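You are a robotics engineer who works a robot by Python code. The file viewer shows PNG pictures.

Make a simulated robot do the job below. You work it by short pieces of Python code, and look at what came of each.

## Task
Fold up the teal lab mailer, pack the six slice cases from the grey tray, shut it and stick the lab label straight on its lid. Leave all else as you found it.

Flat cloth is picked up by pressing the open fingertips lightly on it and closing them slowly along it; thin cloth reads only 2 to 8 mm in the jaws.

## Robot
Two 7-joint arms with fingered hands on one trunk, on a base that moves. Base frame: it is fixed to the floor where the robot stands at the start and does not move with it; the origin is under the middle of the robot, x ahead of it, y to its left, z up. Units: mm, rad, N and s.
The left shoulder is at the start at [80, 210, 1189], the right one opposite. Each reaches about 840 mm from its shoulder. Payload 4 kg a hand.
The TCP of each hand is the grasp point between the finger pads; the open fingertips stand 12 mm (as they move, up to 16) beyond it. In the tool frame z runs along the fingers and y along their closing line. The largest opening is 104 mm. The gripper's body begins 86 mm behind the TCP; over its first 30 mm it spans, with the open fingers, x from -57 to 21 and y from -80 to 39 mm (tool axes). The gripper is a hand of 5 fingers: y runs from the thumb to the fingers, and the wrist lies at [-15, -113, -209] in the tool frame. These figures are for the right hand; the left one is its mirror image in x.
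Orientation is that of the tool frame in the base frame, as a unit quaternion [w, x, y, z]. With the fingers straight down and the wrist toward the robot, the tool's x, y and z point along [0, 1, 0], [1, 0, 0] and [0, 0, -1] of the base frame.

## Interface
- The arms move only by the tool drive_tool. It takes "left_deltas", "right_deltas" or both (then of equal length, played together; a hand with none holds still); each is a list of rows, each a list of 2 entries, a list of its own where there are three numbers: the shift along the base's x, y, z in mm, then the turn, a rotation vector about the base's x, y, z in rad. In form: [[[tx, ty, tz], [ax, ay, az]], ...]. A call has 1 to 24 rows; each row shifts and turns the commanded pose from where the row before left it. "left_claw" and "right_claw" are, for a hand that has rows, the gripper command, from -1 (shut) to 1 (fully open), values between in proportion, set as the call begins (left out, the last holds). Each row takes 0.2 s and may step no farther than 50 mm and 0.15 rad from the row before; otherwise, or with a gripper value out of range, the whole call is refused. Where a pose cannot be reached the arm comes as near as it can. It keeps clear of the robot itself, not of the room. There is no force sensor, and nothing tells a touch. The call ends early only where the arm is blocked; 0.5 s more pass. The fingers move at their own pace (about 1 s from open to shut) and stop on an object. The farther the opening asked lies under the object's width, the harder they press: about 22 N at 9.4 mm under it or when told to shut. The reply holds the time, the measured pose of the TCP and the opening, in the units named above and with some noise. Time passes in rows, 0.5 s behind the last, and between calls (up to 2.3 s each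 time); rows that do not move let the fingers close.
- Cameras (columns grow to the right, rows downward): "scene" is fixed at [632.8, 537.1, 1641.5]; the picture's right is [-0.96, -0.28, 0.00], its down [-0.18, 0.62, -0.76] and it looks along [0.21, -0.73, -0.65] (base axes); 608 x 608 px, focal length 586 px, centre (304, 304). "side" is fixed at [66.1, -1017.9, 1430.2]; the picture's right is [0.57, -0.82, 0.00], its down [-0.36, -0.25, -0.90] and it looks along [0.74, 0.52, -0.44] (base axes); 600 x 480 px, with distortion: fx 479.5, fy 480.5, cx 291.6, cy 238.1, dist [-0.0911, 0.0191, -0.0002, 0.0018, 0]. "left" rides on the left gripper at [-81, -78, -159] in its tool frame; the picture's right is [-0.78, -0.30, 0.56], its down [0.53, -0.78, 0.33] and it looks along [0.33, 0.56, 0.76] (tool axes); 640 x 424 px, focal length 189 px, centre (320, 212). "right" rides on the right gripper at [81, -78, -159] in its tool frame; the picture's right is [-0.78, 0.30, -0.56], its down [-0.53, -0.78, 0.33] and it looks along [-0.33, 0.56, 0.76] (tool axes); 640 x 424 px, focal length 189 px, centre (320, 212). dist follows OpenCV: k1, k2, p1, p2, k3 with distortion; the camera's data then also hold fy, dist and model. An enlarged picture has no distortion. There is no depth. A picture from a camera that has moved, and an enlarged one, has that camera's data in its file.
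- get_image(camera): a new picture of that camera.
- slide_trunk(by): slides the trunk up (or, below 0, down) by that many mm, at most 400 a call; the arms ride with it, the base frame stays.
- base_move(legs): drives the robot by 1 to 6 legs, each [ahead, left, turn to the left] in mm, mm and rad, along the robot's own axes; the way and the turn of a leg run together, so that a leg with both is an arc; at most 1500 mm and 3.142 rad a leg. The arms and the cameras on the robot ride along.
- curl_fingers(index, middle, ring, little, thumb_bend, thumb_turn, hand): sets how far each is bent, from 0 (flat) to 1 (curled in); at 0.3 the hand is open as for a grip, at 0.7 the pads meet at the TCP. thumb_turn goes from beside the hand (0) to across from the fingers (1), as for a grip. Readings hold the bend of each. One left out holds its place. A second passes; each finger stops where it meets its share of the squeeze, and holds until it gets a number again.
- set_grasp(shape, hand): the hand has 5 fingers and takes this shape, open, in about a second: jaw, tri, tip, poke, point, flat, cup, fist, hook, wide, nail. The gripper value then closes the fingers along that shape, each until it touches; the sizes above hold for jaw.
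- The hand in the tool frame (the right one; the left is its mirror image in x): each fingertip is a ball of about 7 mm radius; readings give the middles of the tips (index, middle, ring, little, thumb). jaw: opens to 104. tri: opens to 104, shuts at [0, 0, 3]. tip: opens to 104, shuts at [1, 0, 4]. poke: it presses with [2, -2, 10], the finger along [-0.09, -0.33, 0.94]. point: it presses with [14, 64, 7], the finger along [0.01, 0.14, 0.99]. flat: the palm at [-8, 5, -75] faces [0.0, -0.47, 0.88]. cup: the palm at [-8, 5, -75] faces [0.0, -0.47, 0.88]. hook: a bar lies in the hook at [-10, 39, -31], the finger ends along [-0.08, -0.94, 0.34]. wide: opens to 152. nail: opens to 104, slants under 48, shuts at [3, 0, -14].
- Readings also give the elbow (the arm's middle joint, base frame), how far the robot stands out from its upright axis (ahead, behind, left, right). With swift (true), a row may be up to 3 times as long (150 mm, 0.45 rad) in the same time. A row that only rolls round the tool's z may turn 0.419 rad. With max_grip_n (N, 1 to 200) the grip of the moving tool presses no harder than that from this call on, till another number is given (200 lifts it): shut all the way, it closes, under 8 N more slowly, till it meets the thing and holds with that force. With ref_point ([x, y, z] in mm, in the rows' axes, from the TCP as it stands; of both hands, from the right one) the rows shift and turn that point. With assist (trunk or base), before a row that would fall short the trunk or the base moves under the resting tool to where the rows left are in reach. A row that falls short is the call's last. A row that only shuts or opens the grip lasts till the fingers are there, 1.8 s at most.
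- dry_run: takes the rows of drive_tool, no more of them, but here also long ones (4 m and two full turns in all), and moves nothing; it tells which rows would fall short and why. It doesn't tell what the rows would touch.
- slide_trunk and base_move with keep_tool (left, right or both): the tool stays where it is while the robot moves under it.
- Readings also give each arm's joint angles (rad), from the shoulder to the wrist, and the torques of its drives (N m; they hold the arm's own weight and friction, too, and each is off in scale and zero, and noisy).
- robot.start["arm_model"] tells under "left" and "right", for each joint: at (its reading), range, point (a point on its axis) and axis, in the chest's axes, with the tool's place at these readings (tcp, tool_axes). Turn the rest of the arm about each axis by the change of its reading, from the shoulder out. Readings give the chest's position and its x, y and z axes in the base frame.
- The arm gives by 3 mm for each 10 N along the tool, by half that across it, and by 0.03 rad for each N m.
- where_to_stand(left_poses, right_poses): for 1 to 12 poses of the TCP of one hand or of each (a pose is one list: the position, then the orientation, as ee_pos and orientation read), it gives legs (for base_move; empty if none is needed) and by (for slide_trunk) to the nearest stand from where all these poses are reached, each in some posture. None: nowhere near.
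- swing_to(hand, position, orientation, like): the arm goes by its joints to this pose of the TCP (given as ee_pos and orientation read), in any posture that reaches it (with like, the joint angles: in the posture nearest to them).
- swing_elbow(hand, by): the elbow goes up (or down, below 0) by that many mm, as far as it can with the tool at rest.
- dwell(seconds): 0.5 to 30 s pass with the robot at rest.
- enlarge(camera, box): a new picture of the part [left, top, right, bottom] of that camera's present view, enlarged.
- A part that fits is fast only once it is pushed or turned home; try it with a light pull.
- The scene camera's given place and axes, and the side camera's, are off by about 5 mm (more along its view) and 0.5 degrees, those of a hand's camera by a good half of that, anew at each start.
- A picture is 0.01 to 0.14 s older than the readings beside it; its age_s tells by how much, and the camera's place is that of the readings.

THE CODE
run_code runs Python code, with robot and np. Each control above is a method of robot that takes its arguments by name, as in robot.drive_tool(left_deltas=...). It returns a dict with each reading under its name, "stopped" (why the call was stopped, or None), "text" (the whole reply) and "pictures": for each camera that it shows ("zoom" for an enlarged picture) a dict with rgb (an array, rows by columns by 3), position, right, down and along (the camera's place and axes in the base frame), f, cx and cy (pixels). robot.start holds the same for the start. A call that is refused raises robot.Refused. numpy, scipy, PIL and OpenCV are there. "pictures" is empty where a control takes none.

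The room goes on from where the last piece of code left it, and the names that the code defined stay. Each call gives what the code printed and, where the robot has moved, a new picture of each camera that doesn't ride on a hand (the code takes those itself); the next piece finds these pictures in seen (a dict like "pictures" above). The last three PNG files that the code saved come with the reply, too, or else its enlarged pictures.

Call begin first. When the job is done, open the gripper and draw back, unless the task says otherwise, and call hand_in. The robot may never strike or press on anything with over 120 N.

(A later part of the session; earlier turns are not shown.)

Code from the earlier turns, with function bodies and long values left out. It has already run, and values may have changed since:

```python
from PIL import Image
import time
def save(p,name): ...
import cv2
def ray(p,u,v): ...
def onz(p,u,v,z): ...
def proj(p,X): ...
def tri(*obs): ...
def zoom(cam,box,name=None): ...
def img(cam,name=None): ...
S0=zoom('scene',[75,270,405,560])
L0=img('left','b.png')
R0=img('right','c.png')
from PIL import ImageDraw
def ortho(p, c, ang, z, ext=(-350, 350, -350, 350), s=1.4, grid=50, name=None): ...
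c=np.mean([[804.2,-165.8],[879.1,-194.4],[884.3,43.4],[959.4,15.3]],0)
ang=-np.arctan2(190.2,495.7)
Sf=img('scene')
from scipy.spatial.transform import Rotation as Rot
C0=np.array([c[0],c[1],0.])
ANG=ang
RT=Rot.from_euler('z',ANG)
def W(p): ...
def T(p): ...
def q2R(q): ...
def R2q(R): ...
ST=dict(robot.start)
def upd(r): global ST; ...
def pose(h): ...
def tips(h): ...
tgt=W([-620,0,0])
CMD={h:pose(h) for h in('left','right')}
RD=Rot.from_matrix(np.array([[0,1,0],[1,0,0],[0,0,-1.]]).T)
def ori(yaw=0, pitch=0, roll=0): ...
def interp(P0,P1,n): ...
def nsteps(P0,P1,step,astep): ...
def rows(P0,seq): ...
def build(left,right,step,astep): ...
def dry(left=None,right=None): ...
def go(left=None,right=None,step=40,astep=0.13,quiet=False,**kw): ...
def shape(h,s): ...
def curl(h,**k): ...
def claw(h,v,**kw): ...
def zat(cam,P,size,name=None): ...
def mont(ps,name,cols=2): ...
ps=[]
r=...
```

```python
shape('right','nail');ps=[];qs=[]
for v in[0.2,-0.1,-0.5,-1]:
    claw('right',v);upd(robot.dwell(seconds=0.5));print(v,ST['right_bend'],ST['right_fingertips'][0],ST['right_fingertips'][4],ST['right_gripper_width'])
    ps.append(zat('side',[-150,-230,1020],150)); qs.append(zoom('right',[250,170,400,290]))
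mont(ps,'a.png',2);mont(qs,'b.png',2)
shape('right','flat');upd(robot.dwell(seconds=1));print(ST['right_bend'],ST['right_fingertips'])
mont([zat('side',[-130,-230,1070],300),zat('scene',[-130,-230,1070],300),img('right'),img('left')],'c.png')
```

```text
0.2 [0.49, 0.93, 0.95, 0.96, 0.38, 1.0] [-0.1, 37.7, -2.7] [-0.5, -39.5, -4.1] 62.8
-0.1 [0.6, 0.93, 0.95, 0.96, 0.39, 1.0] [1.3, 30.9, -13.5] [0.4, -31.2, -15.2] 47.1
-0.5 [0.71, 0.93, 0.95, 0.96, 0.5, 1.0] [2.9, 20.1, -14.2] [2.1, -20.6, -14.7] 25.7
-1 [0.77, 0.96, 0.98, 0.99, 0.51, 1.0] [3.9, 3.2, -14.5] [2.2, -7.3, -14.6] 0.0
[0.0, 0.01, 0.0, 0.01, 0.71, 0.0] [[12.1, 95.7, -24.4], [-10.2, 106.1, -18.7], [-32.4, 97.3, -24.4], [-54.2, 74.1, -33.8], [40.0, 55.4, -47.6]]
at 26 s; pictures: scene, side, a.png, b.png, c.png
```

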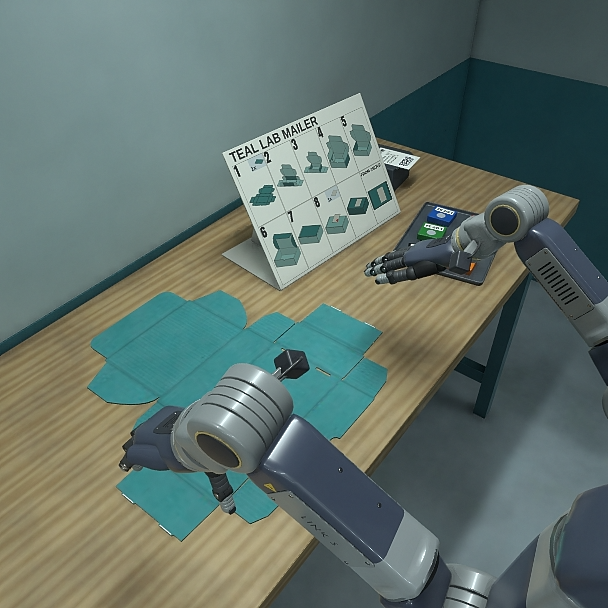

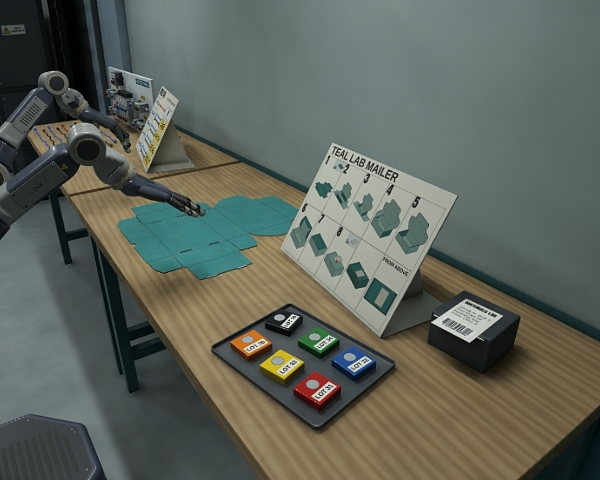

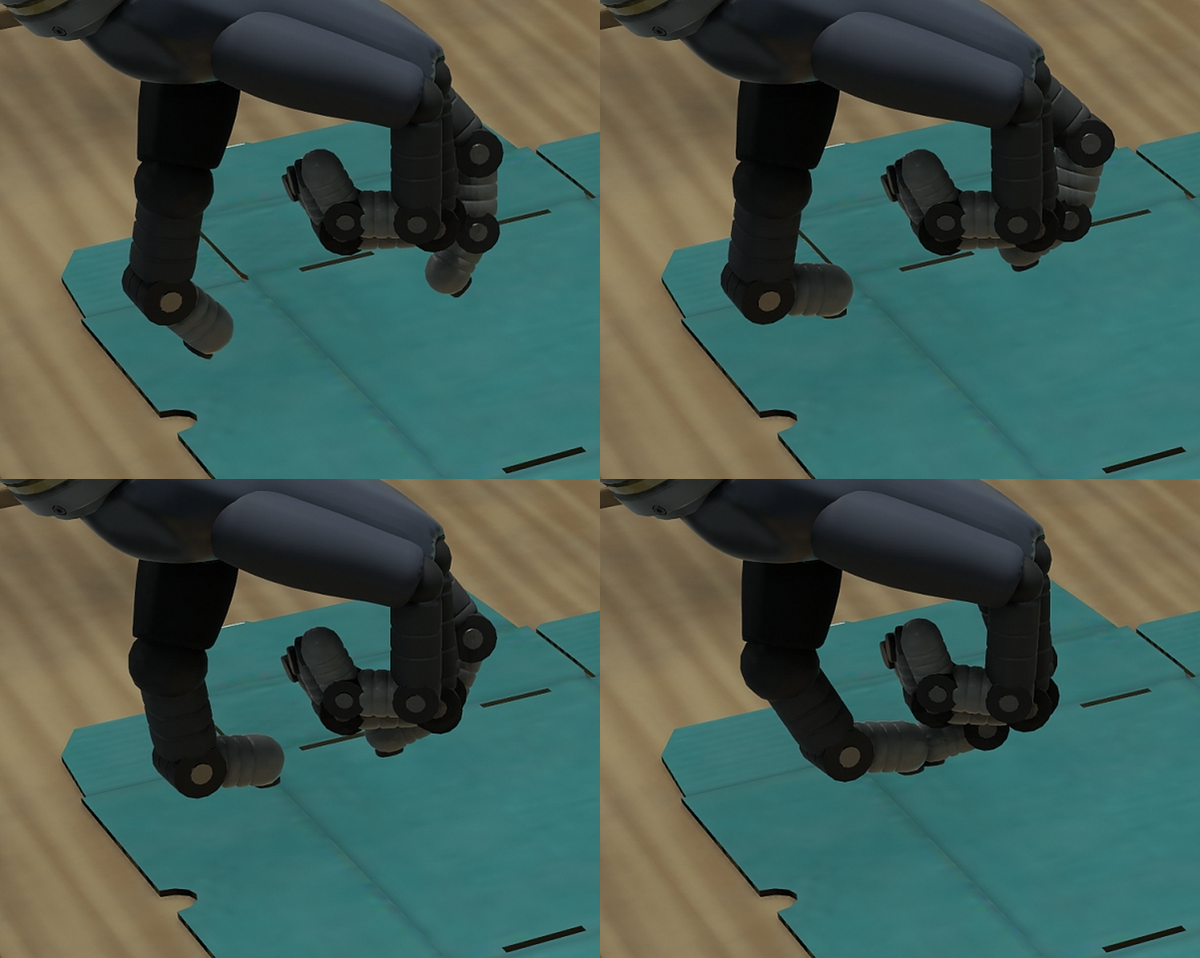

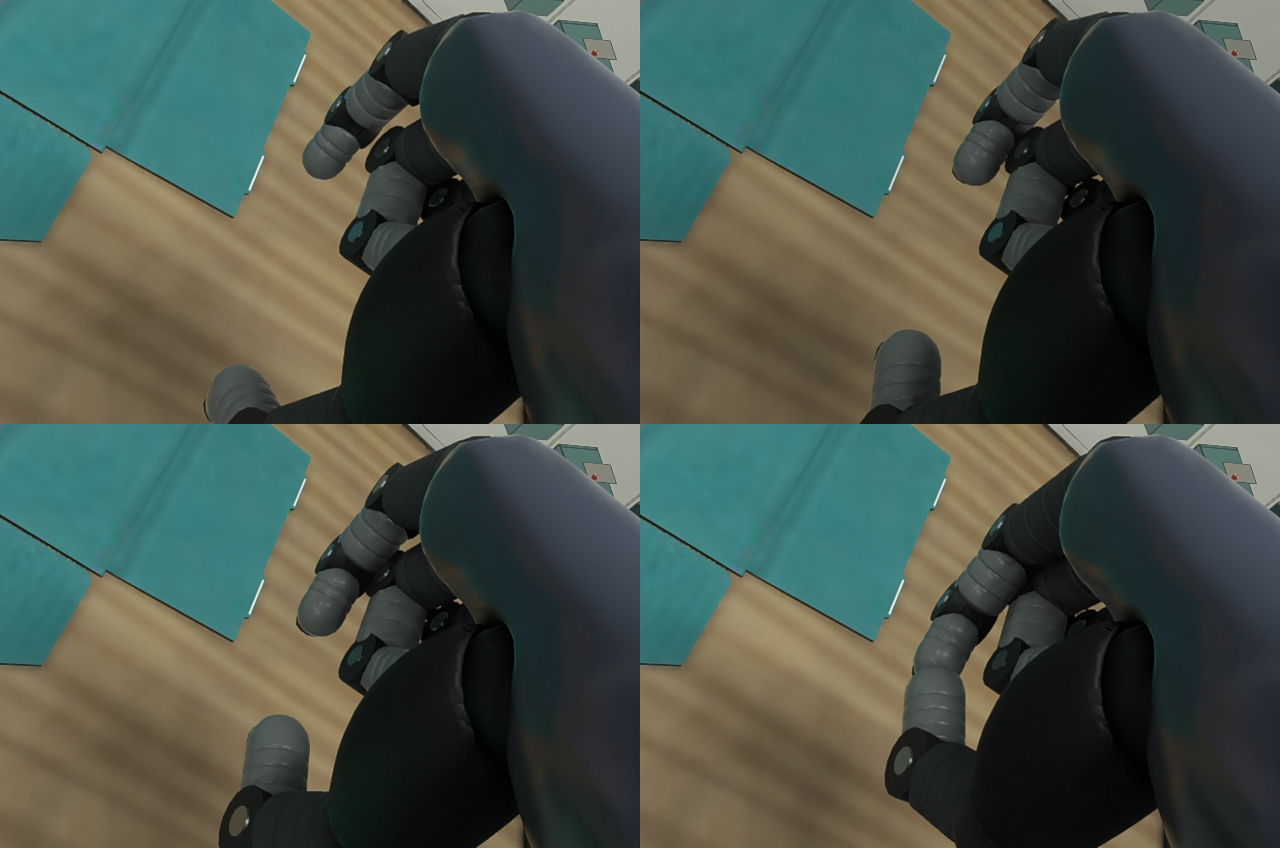

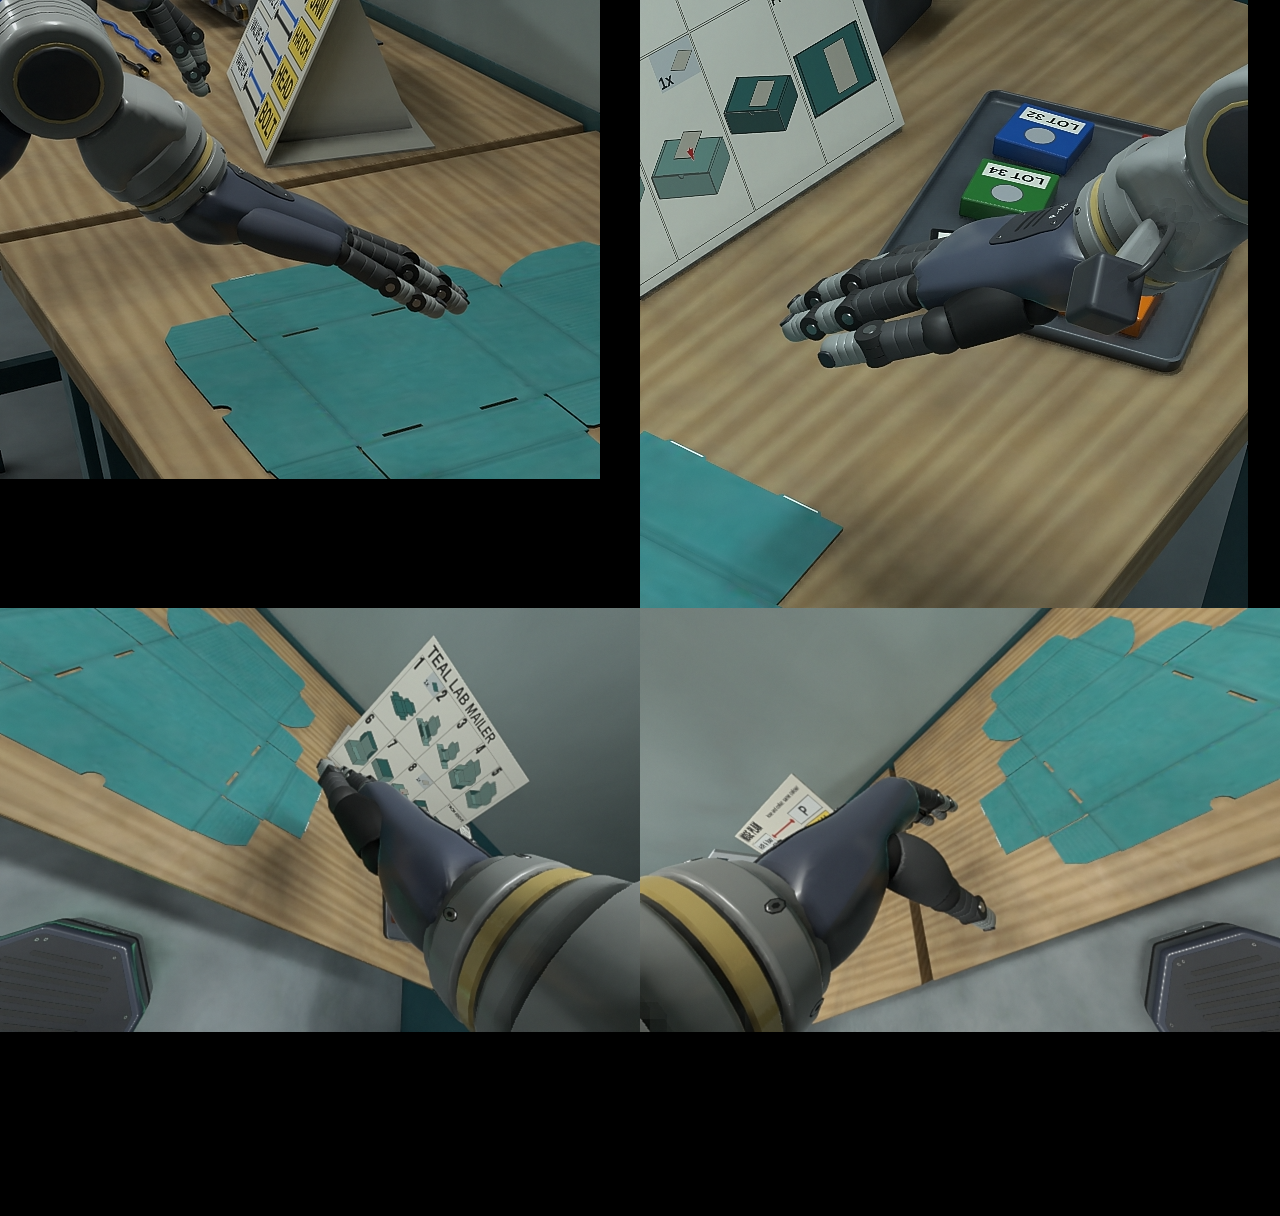

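```python
shape('right','jaw')
FE=np.array([(-71,266),(70,266),(-78,191),(76,191),(-130,188),(-142,163),(-147,117),(-147,0),(-147,-115),(-142,-163),(-130,-187),(-78,-189),(-71,-265),(70,-265),(76,-190),
 (40,113),(-40,113),(40,-111),(-40,-111),(130,189),(130,-187),(148,112),(148,-110),(268,170),(268,-168),(294,107),(294,-105)],float)
def Wv(P): return C0+RT.apply(np.array(P,float).reshape(-1,3))
def patch(p,uv,half,z=861,s=2):
    n=int(2*half*s);a=(np.arange(n)+.5)/s-half
    U,V=np.meshgrid(uv[0]-a,uv[1]-a,indexing='ij')
    m=proj(p,Wv(np.stack([U,V,np.full_like(U,z)],-1))).reshape(n,n,2).astype(np.float32)
    o=cv2.remap(p['rgb'],m[...,0]-.5,m[...,1]-.5,cv2.INTER_LINEAR).astype(np.float32)
    return o
def tealness(o): return ((o[...,1]+o[...,2])/2-o[...,0]).clip(0,None).astype(np.float32)
def featzoom(cam,p,P,size):
    if (W(P)-p['position'])@p['along']<30: return None
    u,v=proj(p,W(P));Hh,Ww=p['rgb'].shape[:2]
    if cam=='side':
        x,y=(u-p['cx'])/p['f'],(v-p['cy'])/p['f'];r2=x*x+y*y;k=1-.0911*r2+.0191*r2*r2;u=p['cx']+x*k*p['f'];v=p['cy']+y*k*p['f']
    if not(15<u<Ww-15 and 15<v<Hh-15): return None
    sx=Ww/12;sy=Hh/12
    u=np.clip(u,sx,Ww-sx);v=np.clip(v,sy,Hh-sy)
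    return zoom(cam,[int(u-sx),int(v-sy),int(u+sx),int(v+sy)])
def collect(cam):
    p=img(cam);out=[]
    zs=[]
    for i,f in enumerate(FE):
        P=[f[0],f[1],861];z=None
        for zz in zs:
            uv=proj(zz,Wv([[f[0]+a,f[1]+b,861] for a in(-28,28) for b in(-28,28)]));Hh,Ww=zz['rgb'].shape[:2]
            if (uv>0).all() and (uv[:,0]<Ww).all() and (uv[:,1]<Hh).all(): z=zz;break
        if z is None:
            z=featzoom(cam,p,P,60)
            if z is None: continue
            zs.append(z)
        out.append((i,z))
    return dict(cam=cam,full=p,z=out)
t0=time.time()
go(left=([-300,330,1100],ori()),right=([-280,-330,1050],ori()))
VIEWS=[collect('scene'),collect('side'),collect('left'),collect('right')]
print(time.time()-t0,[len(v['z']) for v in VIEWS])
```

```text
left at [-301.32  329.61 1102.3 ] err [-1.32 -0.39  2.3 ] aerr [ 0.2  0.  -0.1] w 103.7
right at [-281.12 -330.47 1050.2 ] err [-1.12 -0.47  0.2 ] aerr [ 0. -0. -0.] w 98.9
58.166667461395264 [27, 27, 21, 16]
at 29 s; pictures: scene, side, 124_zoom.png, 125_zoom.png, 126_zoom.png
```

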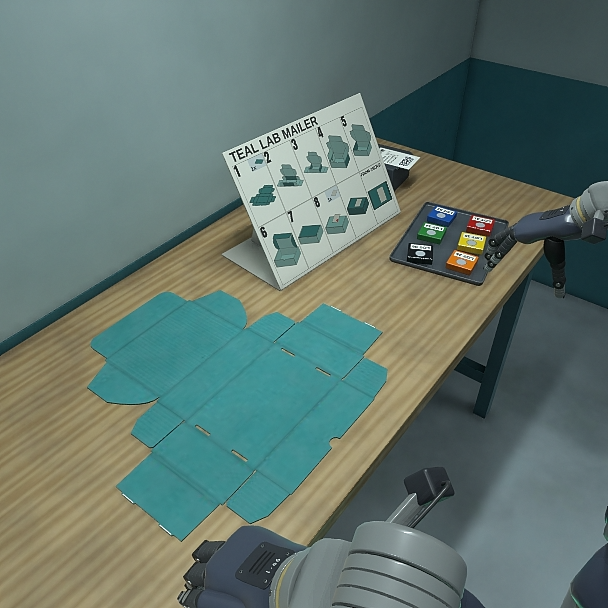

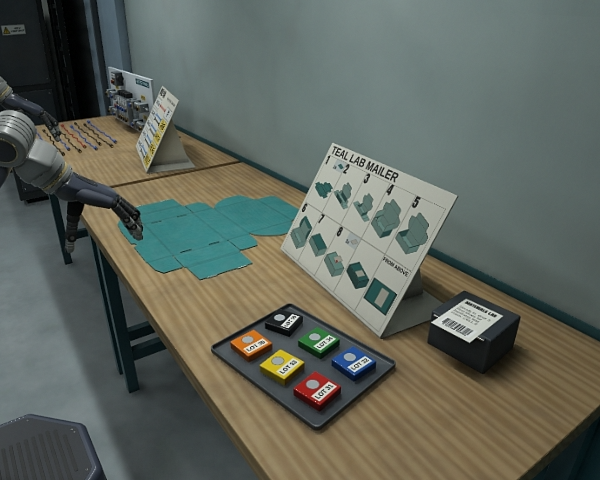

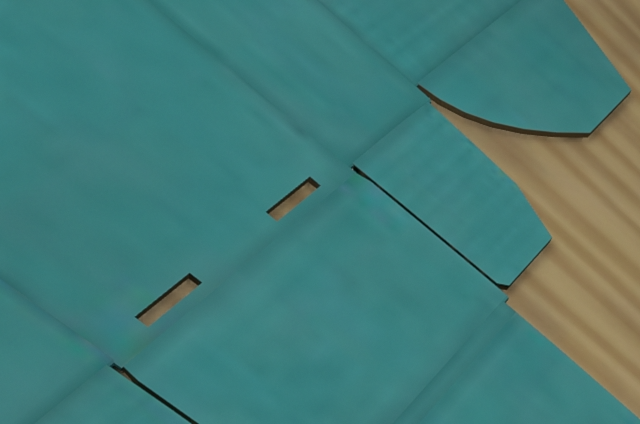

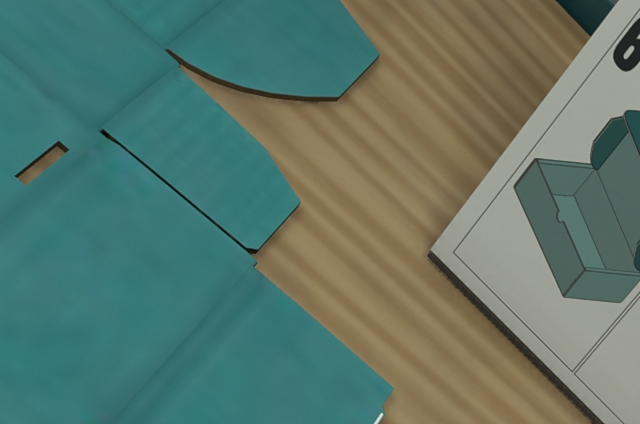

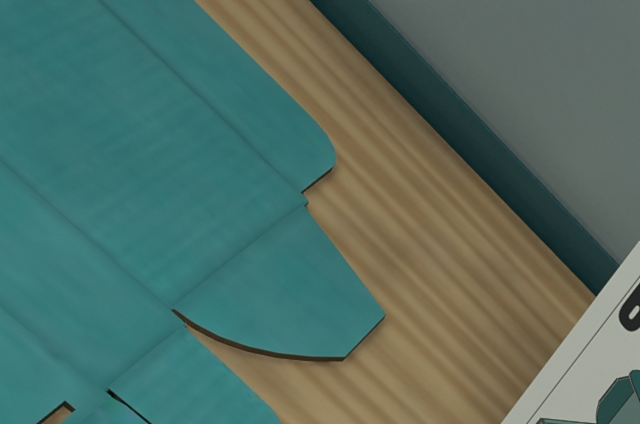

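```python
t0=time.time()
for P in [([-60,-180,980],ori(0,-10)),([-60,-20,1000],ori(60,-15)),([0,-100,1000],ori(20,-30))]:
    go(right=P);upd(robot.dwell(seconds=0.5));VIEWS.append(collect('right'))
go(right=([-280,-330,1050],ori()))
for P in [([-60,180,980],ori(0,-10)),([-60,20,1000],ori(-60,-15)),([0,100,1000],ori(-20,-30))]:
    go(left=P);upd(robot.dwell(seconds=0.5));VIEWS.append(collect('left'))
print(time.time()-t0,[len(v['z']) for v in VIEWS])
mont([v['full'] for v in VIEWS[4:]],'a.png',3)
```

```text
right at [ -62.   -180.52  983.  ] err [-2.   -0.52  3.  ] aerr [-0.2  0.  -0. ] w 98.9
right at [-61.71 -19.64 999.9 ] err [-1.71  0.36 -0.1 ] aerr [ 0.1 -0.   0.1] w 98.9
right at [  -1.74 -100.84  999.6 ] err [-1.74 -0.84 -0.4 ] aerr [-0.  -0.1 -0.2] w 98.9
right at [-281.43 -325.76 1052.6 ] err [-1.43  4.24  2.6 ] aerr [-0.1 -0.3 -0.1] w 98.9
left at [-60.24 181.43 982.7 ] err [-0.24  1.43  2.7 ] aerr [-0.  -0.1 -0.2] w 103.7
left at [-59.8   18.37 999.6 ] err [ 0.2  -1.63 -0.4 ] aerr [-0.  -0.2  0. ] w 103.7
left at [  -2.13   99.2  1001.2 ] err [-2.13 -0.8   1.2 ] aerr [-0.3 -0.1  0.1] w 103.7
147.96518349647522 [27, 27, 21, 16, 17, 26, 23, 17, 26, 24]
at 48 s; pictures: scene, side, a.png
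```

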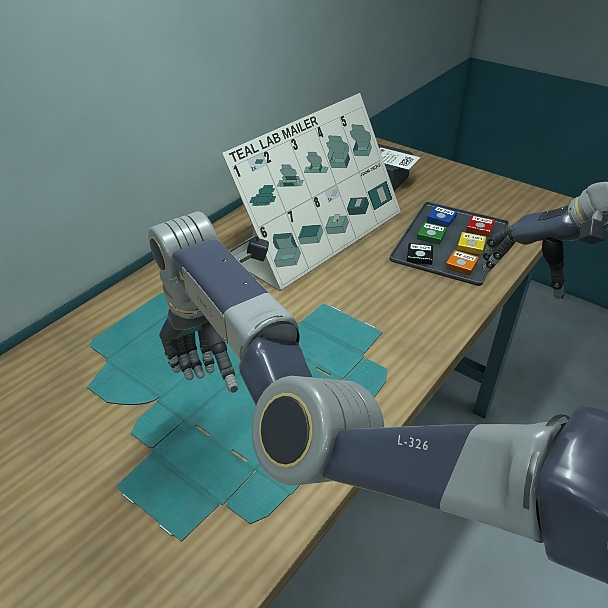

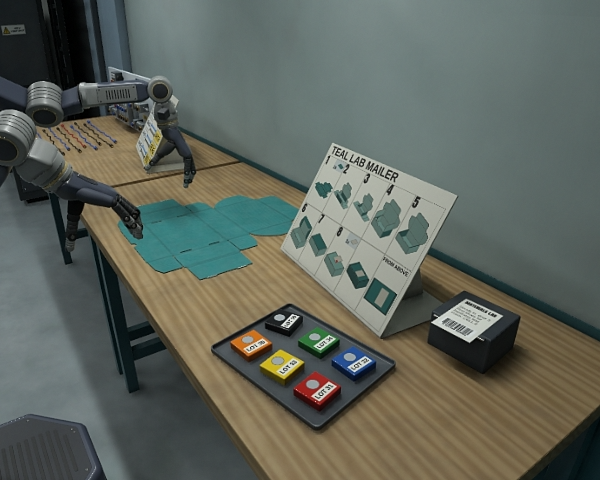

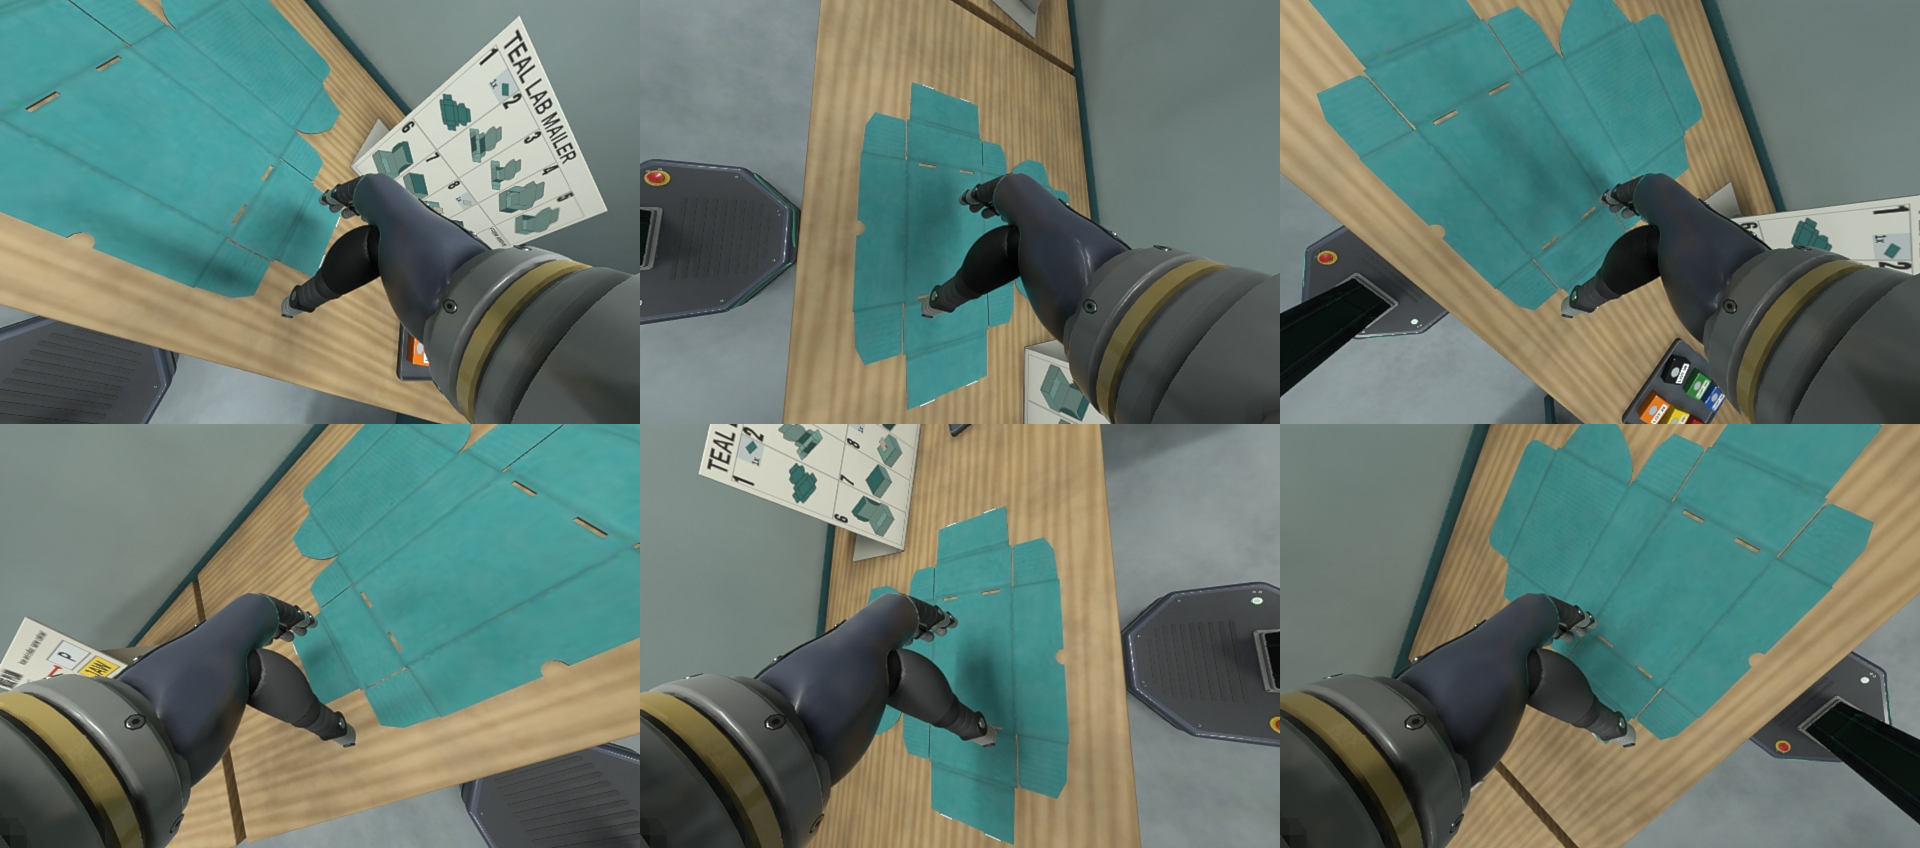

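```python
from scipy.optimize import least_squares
ref={i:tealness(patch(z,FE[i],13)) for i,z in VIEWS[0]['z']}
def nb(t):
    m=np.percentile(t,80); return cv2.GaussianBlur((t/max(m,1)).clip(0,1).astype(np.float32),(0,0),1.5)
OBS=[]
for vi,V in enumerate(VIEWS):
    s=[]
    for i,z in V['z']:
        big=nb(tealness(patch(z,FE[i],26)));res=cv2.matchTemplate(big,nb(ref[i]),cv2.TM_CCOEFF_NORMED)
        _,mx,_,(x,y)=cv2.minMaxLoc(res)
        if mx<0.88 or x in(0,res.shape[1]-1) or y in(0,res.shape[0]-1): continue
        dx=.5*(res[y,x-1]-res[y,x+1])/(res[y,x-1]-2*res[y,x]+res[y,x+1]);dy=.5*(res[y-1,x]-res[y+1,x])/(res[y-1,x]-2*res[y,x]+res[y+1,x])
        d=-np.array([y+dy-26,x+dx-26])/2
        P=W([*(FE[i]+d),861]);OBS.append((vi,i,z,P));s.append(d)
    print(vi,V['cam'],len(s),np.median(s,0) if s else None)
cams=['scene','side','left','right']
def corr(p,x):
    M=np.array([p['right'],p['down'],p['along']]).T
    M2=M@Rot.from_rotvec(x[3:6]).as_matrix()
    q=dict(p);q['position']=np.array(p['position'])+M@x[:3];q['right'],q['down'],q['along']=M2.T;return q
OB2=[(vi,i,z,proj(z,P),np.linalg.norm(P-z['position'])) for vi,i,z,P in OBS]
def resid(x):
    X={c_:x[6*k:6*k+6] for k,c_ in enumerate(cams)};zz=x[24];pts=x[25:25+2*len(FE)].reshape(-1,2);pv=x[25+2*len(FE):].reshape(-1,6)
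    out=[]
    for vi,i,z,uv,d in OB2:
        cam=VIEWS[vi]['cam']
        q=corr(z,X[cam]+pv[vi]);out+=list((proj(q,W([*pts[i],zz]))-uv)*d/z['f']/0.6)
    for c_ in cams:
        k=1 if c_ in('scene','side') else .6
        out+=list(X[c_][:3]/(4*k))+list(X[c_][3:]/(.007*k))
    out+=list((pts-FE).ravel()/30)+list((pv/np.array([.5,.5,.5,.0015,.0015,.0015])).ravel())
    return np.array(out)
x0=np.r_[np.zeros(24),861,FE.ravel(),np.zeros(6*len(VIEWS))]
sc=np.r_[np.tile([1,1,1,.002,.002,.002],4),1,np.ones(FE.size),np.tile([1,1,1,.002,.002,.002],len(VIEWS))]
sol=least_squares(resid,x0,x_scale=sc,loss='soft_l1',max_nfev=15)
x=sol.x;CAL={c_:x[6*k:6*k+6] for k,c_ in enumerate(cams)}
for c_ in cams: print(c_,CAL[c_][:3],np.degrees(CAL[c_][3:]))
print('z',x[24],'rms',np.sqrt(np.mean(sol.fun[:2*len(OB2)]**2))*.6)
print(np.c_[FE,x[25:25+2*len(FE)].reshape(-1,2)-FE])
```

```text
0 scene 27 [-0.01 -0.  ]
1 side 23 [1.21 0.23]
2 left 18 [ 5.17 -5.3 ]
3 right 15 [-3.22 10.97]
4 right 16 [-2.93  8.43]
5 right 20 [-7.94  6.56]
6 right 19 [-6.72  9.09]
7 left 15 [-1.17  0.45]
8 left 20 [-2.74 -0.83]
9 left 20 [-3.54 -4.12]
scene [ 0.48 -0.13 -0.84] [ 0.05 -0.02  0.02]
side [-0.06  0.5  -1.08] [ 0.05 -0.03  0.13]
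left [-0.66 -0.21  7.39] [0.01 0.18 0.21]
right [6.1  2.   0.53] [-0.11  0.28  0.01]
z 863.9763422426226 rms 2.7611124521919246
[[ -71.    266.     -0.41   -0.21]
 [  70.    266.     -0.49    0.07]
 [ -78.    191.     -0.61   -0.3 ]
 [  76.    191.     -0.47   -0.07]
 [-130.    188.     -0.9     0.13]
 [-142.    163.     -0.65    0.12]
 [-147.    117.     -0.63   -0.6 ]
 [-147.      0.     -0.53    0.52]
 [-147.   -115.     -0.41    0.61]
 [-142.   -163.     -0.44    0.93]
 [-130.   -187.     -0.55    1.13]
 [ -78.   -189.     -0.4     1.16]
 [ -71.   -265.     -0.51    0.38]
 [  70.   -265.      0.03    0.72]
 [  76.   -190.     -0.2     0.77]
 [  40.    113.     -0.83    0.46]
 [ -40.    113.     -0.75    0.33]
 [  40.   -111.     -1.11    0.57]
 [ -40.   -111.     -1.35    0.71]
 [ 130.    189.     -0.26    0.24]
 [ 130.   -187.      0.12    0.33]
 [ 148.    112.     -0.1    -0.1 ]
 [ 148.   -110.      0.24    0.7 ]
 [ 268.    170.      0.53    0.49]
 [ 268.   -168.      0.58    0.24]
 [ 294.    107.      0.21    0.1 ]
 [ 294.   -105.      0.59   -0.84]]
at 48 s; pictures: none, as the robot has not moved
```

```python
sol=least_squares(resid,x0,x_scale=sc,max_nfev=10)
sol=least_squares(resid,sol.x,x_scale=sc,loss='soft_l1',max_nfev=30)
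x=sol.x;CAL={c_:x[6*k:6*k+6] for k,c_ in enumerate(cams)}
for c_ in cams: print(c_,CAL[c_][:3],np.degrees(CAL[c_][3:]))
rr=sol.fun[:2*len(OB2)].reshape(-1,2)*.6;vi_=np.array([o[0] for o in OB2])
print('z',x[24],'rms',np.sqrt(np.mean(rr**2)),sol.status)
pv=x[25+2*len(FE):].reshape(-1,6)
for v in range(len(VIEWS)): print(v,np.median(np.abs(rr[vi_==v]),0),np.abs(rr[vi_==v]).max(),pv[v,:3],np.degrees(pv[v,3:]))
print(np.c_[FE,x[25:25+2*len(FE)].reshape(-1,2)-FE][[0,1,7,12,13,15,16,17,18,25,26]])
```

```text
scene [ 6.    2.93 -1.73] [ 0.03 -0.29  0.06]
side [-3.8   0.63 -0.72] [ 0.07 -0.09  0.2 ]
left [-0.36  3.95  9.6 ] [-0.01  0.33  0.16]
right [2.83 2.07 0.35] [-0.01  0.25 -0.04]
z 863.3959800610329 rms 2.7593549650720663 2
0 [0.16 0.14] 0.6055241454469713 [ 0.05  0.04 -0.02] [ 0.   -0.01  0.  ]
1 [0.22 0.16] 1.0181217617666412 [-0.04  0.01 -0.01] [ 0.   -0.    0.01]
2 [0.18 0.16] 0.9309357744269297 [-0.36  0.21  0.24] [-0.04 -0.08 -0.03]
3 [0.17 0.32] 28.438387353436056 [ 0.06 -0.22  0.55] [0.02 0.05 0.01]
4 [0.25 0.12] 1.4629056185236595 [-0.63  0.01  0.14] [ 0.01 -0.04 -0.03]
5 [0.09 0.12] 14.845361718150109 [-0.01  0.29 -0.25] [-0.04 -0.03  0.04]
6 [0.15 0.17] 21.304804411425188 [ 0.75  0.01 -0.32] [-0.    0.05 -0.02]
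7 [0.17 0.24] 3.873795241654072 [ 0.09 -0.11 -0.31] [ 0.04  0.03 -0.05]
8 [0.13 0.14] 15.359000777712016 [ 0.27 -0.28  0.01] [0.05 0.05 0.02]
9 [0.24 0.29] 7.9362772409461915 [-0.05  0.28  0.15] [-0.05  0.01  0.13]
[[ -71.    266.     -4.39    2.34]
 [  70.    266.     -4.68    2.84]
 [-147.      0.     -3.6     3.83]
 [ -71.   -265.     -3.41    5.  ]
 [  70.   -265.     -3.63    5.58]
 [  40.    113.     -4.63    3.66]
 [ -40.    113.     -4.38    3.48]
 [  40.   -111.     -4.67    4.49]
 [ -40.   -111.     -4.62    4.52]
 [ 294.    107.     -4.12    3.62]
 [ 294.   -105.     -3.69    3.84]]
at 48 s; pictures: none, as the robot has not moved
```

```python
keep=np.abs(rr).max(1)<1.2;OB2=[o for o,k in zip(OB2,keep) if k]
sol=least_squares(resid,sol.x,x_scale=sc,max_nfev=10)
x=sol.x;CAL={c_:x[6*k:6*k+6] for k,c_ in enumerate(cams)}
for c_ in cams: print(c_,CAL[c_][:3],np.degrees(CAL[c_][3:]))
print('z',x[24],'off',(x[25:25+2*len(FE)].reshape(-1,2)-FE).mean(0))
shape('left','point');upd(robot.dwell(seconds=0.5))
def tipgoal(h,P,R,i=0,t=None):
    t=np.array(ST[h+'_fingertips'][i]) if t is None else np.array(t)
    return (np.array(P,float)-R.apply(t),R)
R=ori(-30,-20);t=np.array(ST['left_fingertips'][0]);print(t)
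go(left=tipgoal('left',[20,0,890],R,t=t))
for z in np.arange(878,861,-2):
    go(left=tipgoal('left',[20,0,z],R,t=t),quiet=True);print(z,tips('left')[0],pose('left')[0]-CMD['left'][0],ST['left_fingertips'][0],ST['left_joint torques'])
```

```text
scene [ 6.07  1.97 -2.69] [ 0.01 -0.29  0.05]
side [-3.6   0.2  -1.19] [ 0.09 -0.1   0.19]
left [-0.66  3.96  8.74] [-0.    0.31  0.14]
right [ 3.26  2.04 -0.53] [-0.02  0.26 -0.04]
z 864.15455252157 off [-3.99  3.9 ]
[-13.7  62.8  -0.5]
left at [-25.26  40.3  910.9 ] err [-0.86 -1.16 -0.11] aerr [ 0.1  0.1 -0.2] w 0.0
878 [ 18.92  -0.19 878.63] [-0.94 -0.12  0.79] [-13.7, 62.8, -0.5] [-0.36, 13.91, 0.68, 9.42, 0.16, 0.35, -0.04]
876 [ 19.75  -0.35 878.34] [-0.05 -0.2   2.49] [-13.7, 62.8, -0.5] [-0.05, 14.09, 1.18, 9.61, 0.25, 0.4, -0.01]
874 [ 18.6   -1.   876.24] [-1.19 -0.86  2.39] [-13.7, 62.8, -0.5] [0.01, 13.72, 0.32, 9.22, 0.22, 0.45, -0.16]
872 [ 18.58  -0.3  871.41] [-1.37 -0.39 -0.31] [-13.7, 62.8, -0.5] [-0.82, 14.13, 1.0, 9.34, 0.3, 0.42, -0.14]
870 [ 18.47  -0.34 870.8 ] [-1.31 -0.26  1.09] [-13.7, 62.8, -0.5] [0.03, 14.47, 0.82, 9.32, 0.29, 0.42, -0.15]
868 [ 17.24  -0.38 868.95] [-1.83 -0.57  1.29] [-13.9, 62.1, 0.1] [-0.83, 13.32, 0.27, 8.67, 0.23, 0.34, -0.05]
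866 [ 18.79  -0.   871.02] [-0.4  -0.12  4.99] [-13.9, 62.1, 0.1] [0.47, 11.25, -0.19, 7.82, 0.2, 0.16, -0.17]
864 [ 19.42  -0.44 870.89] [ 0.15 -0.45  6.49] [-13.9, 62.1, 0.1] [-0.12, 9.77, -0.28, 6.28, 0.1, -0.03, -0.01]
862 [ 18.15  -1.12 869.97] [ 0.27 -1.58  7.09] [-14.2, 60.6, 0.5] [0.2, 9.69, -0.37, 5.79, 0.0, 0.04, -0.15]
at 56 s; pictures: scene, side
```

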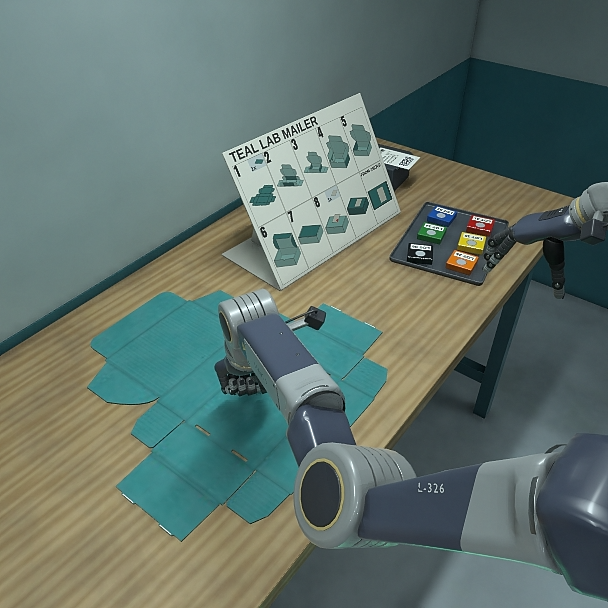

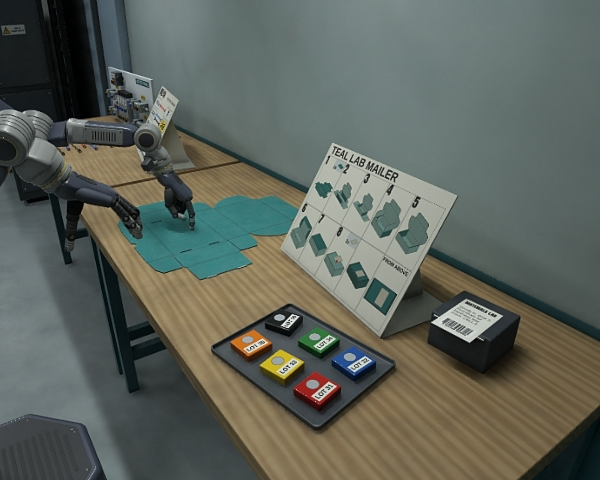

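```python
oldC=C0.copy();C0=W([-4,3.9,860.5])
for h in CMD: CMD[h]=(CMD[h][0]+RT.inv().apply(oldC-C0),CMD[h][1])
def zoom(cam,box,name=None):
    p=corr(robot.enlarge(camera=cam,box=box)['pictures']['zoom'],CAL[cam])
    if name: save(p,name)
    return p
def img(cam,name=None):
    p=corr(robot.get_image(camera=cam)['pictures'][cam],CAL[cam])
    if name: save(p,name)
    return p
def top(p,z=3,ext=(-260,400,-320,320),s=1.3,name=None,grid=50): return ortho(p,C0,ANG,C0[2]+z,ext,s,grid,name)
shape('right','nail');claw('right',-0.1);upd(robot.dwell(seconds=0.5))
curl('right',index=0,middle=0,ring=0,little=0);upd(robot.dwell(seconds=1.0))
print(ST['right_bend'],ST['right_fingertips'])
th=np.array(ST['right_fingertips'][4]);R=ori()
go(right=[([-260,-200,100],R),tipgoal('right',[-175,-70,40],R,t=th)])
for z in[16,12,10,8,6]:
    go(right=tipgoal('right',[-175,-70,z],R,t=th),quiet=True);print(z,tips('right')[4],ST['right_fingertips'][4],ST['right_joint torques'])
mont([zat('side',[-160,-70,20],120),zat('right',[-160,-70,5],100),zat('scene',[-160,-70,20],160),zat('left',[-160,-70,5],120)],'a.png')
```

```text
[0.18, 0.5, 0.58, 0.67, 0.39, 1.0] [[10.4, 77.3, -14.7], [-9.5, 39.5, -7.6], [-27.5, 30.2, -13.6], [-41.3, 22.1, -26.0], [0.8, -30.7, -14.0]]
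right at [-144.27  -69.28   25.1 ] err [ 0.03  1.52 -0.9 ] aerr [ 0.1 -0.2 -0.1] w 113.5
16 [-175.63  -69.65   15.48] [0.8, -30.7, -14.0] [0.69, 6.7, 1.65, 6.83, -0.42, 0.96, 0.0]
12 [-175.6   -70.08   10.95] [0.8, -30.7, -14.0] [0.77, 6.6, 1.45, 6.8, -0.36, 0.86, 0.04]
10 [-175.22  -70.46    9.08] [0.8, -30.7, -14.0] [0.9, 7.07, 1.6, 6.65, -0.29, 0.95, -0.03]
8 [-176.82  -69.36    7.58] [0.8, -30.7, -14.0] [0.95, 7.58, 1.64, 6.02, -0.3, 1.0, 0.05]
6 [-176.57  -67.84    7.64] [0.8, -32.2, -13.8] [0.5, 7.34, 1.51, 5.21, -0.27, 0.75, 0.0]
at 69 s; pictures: scene, side, a.png
```

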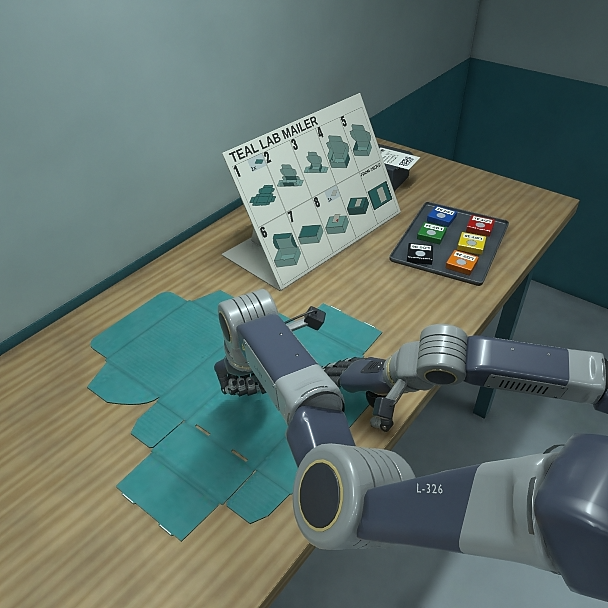

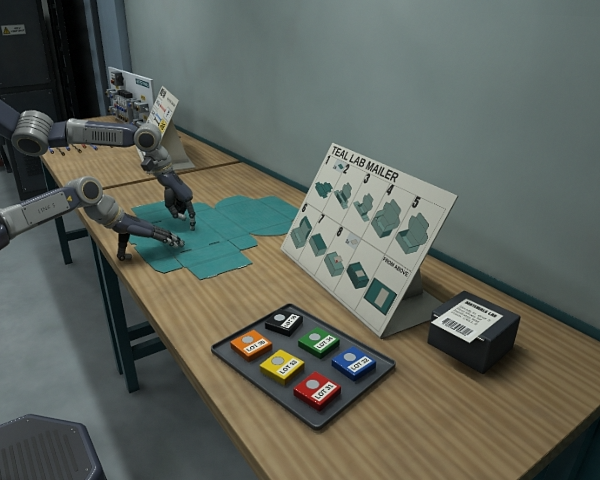

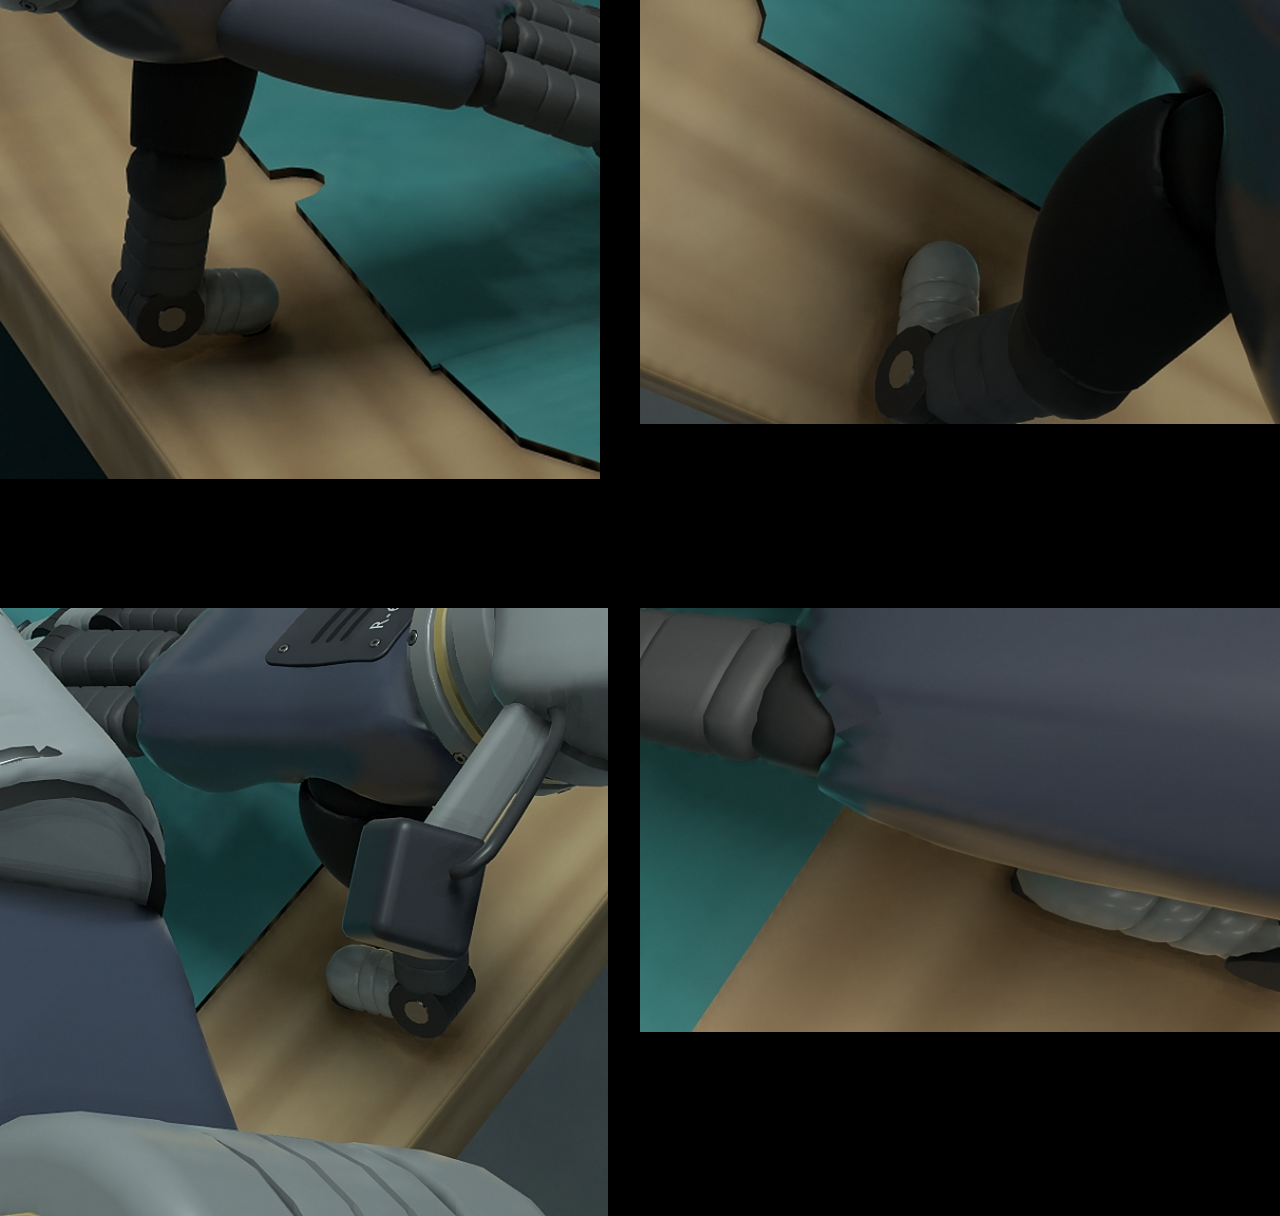

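```python
print(ST['right_bend'],tips('right'))
ps=[]
for u in[-160,-152,-144]:
    go(right=tipgoal('right',[u,-70,6],R,t=th),step=3,quiet=True);print(u,tips('right')[4],ST['right_fingertips'][4],ST['right_joint torques'],tips('left')[0])
    ps+=[zat('side',[-150,-70,20],120),zat('right',[-150,-70,5],100)]
mont(ps,'a.png')
```

```text
[0.0, 0.0, 0.0, 0.0, 0.38, 1.0] [[ -48.81  -57.52   19.62]
 [ -38.31  -80.31   12.79]
 [ -46.88 -101.71   18.07]
 [ -67.48 -123.02   29.88]
 [-176.57  -67.84    7.64]]
-160 [-162.59  -68.7     7.13] [0.8, -32.2, -13.8] [0.95, 6.92, 1.61, 4.54, -0.38, 0.72, 0.05] [23.43 -6.66  8.7 ]
-152 [-154.8   -69.98    7.16] [0.8, -32.2, -13.8] [1.14, 7.24, 1.61, 5.33, -0.35, 0.96, 0.01] [23.66 -6.4   9.16]
-144 [-149.15  -69.68    8.39] [1.1, -32.9, -14.1] [1.1, 8.78, 1.81, 4.93, -0.6, 1.42, 0.11] [24.94 -5.29  8.16]
at 72 s; pictures: scene, side, a.png
```

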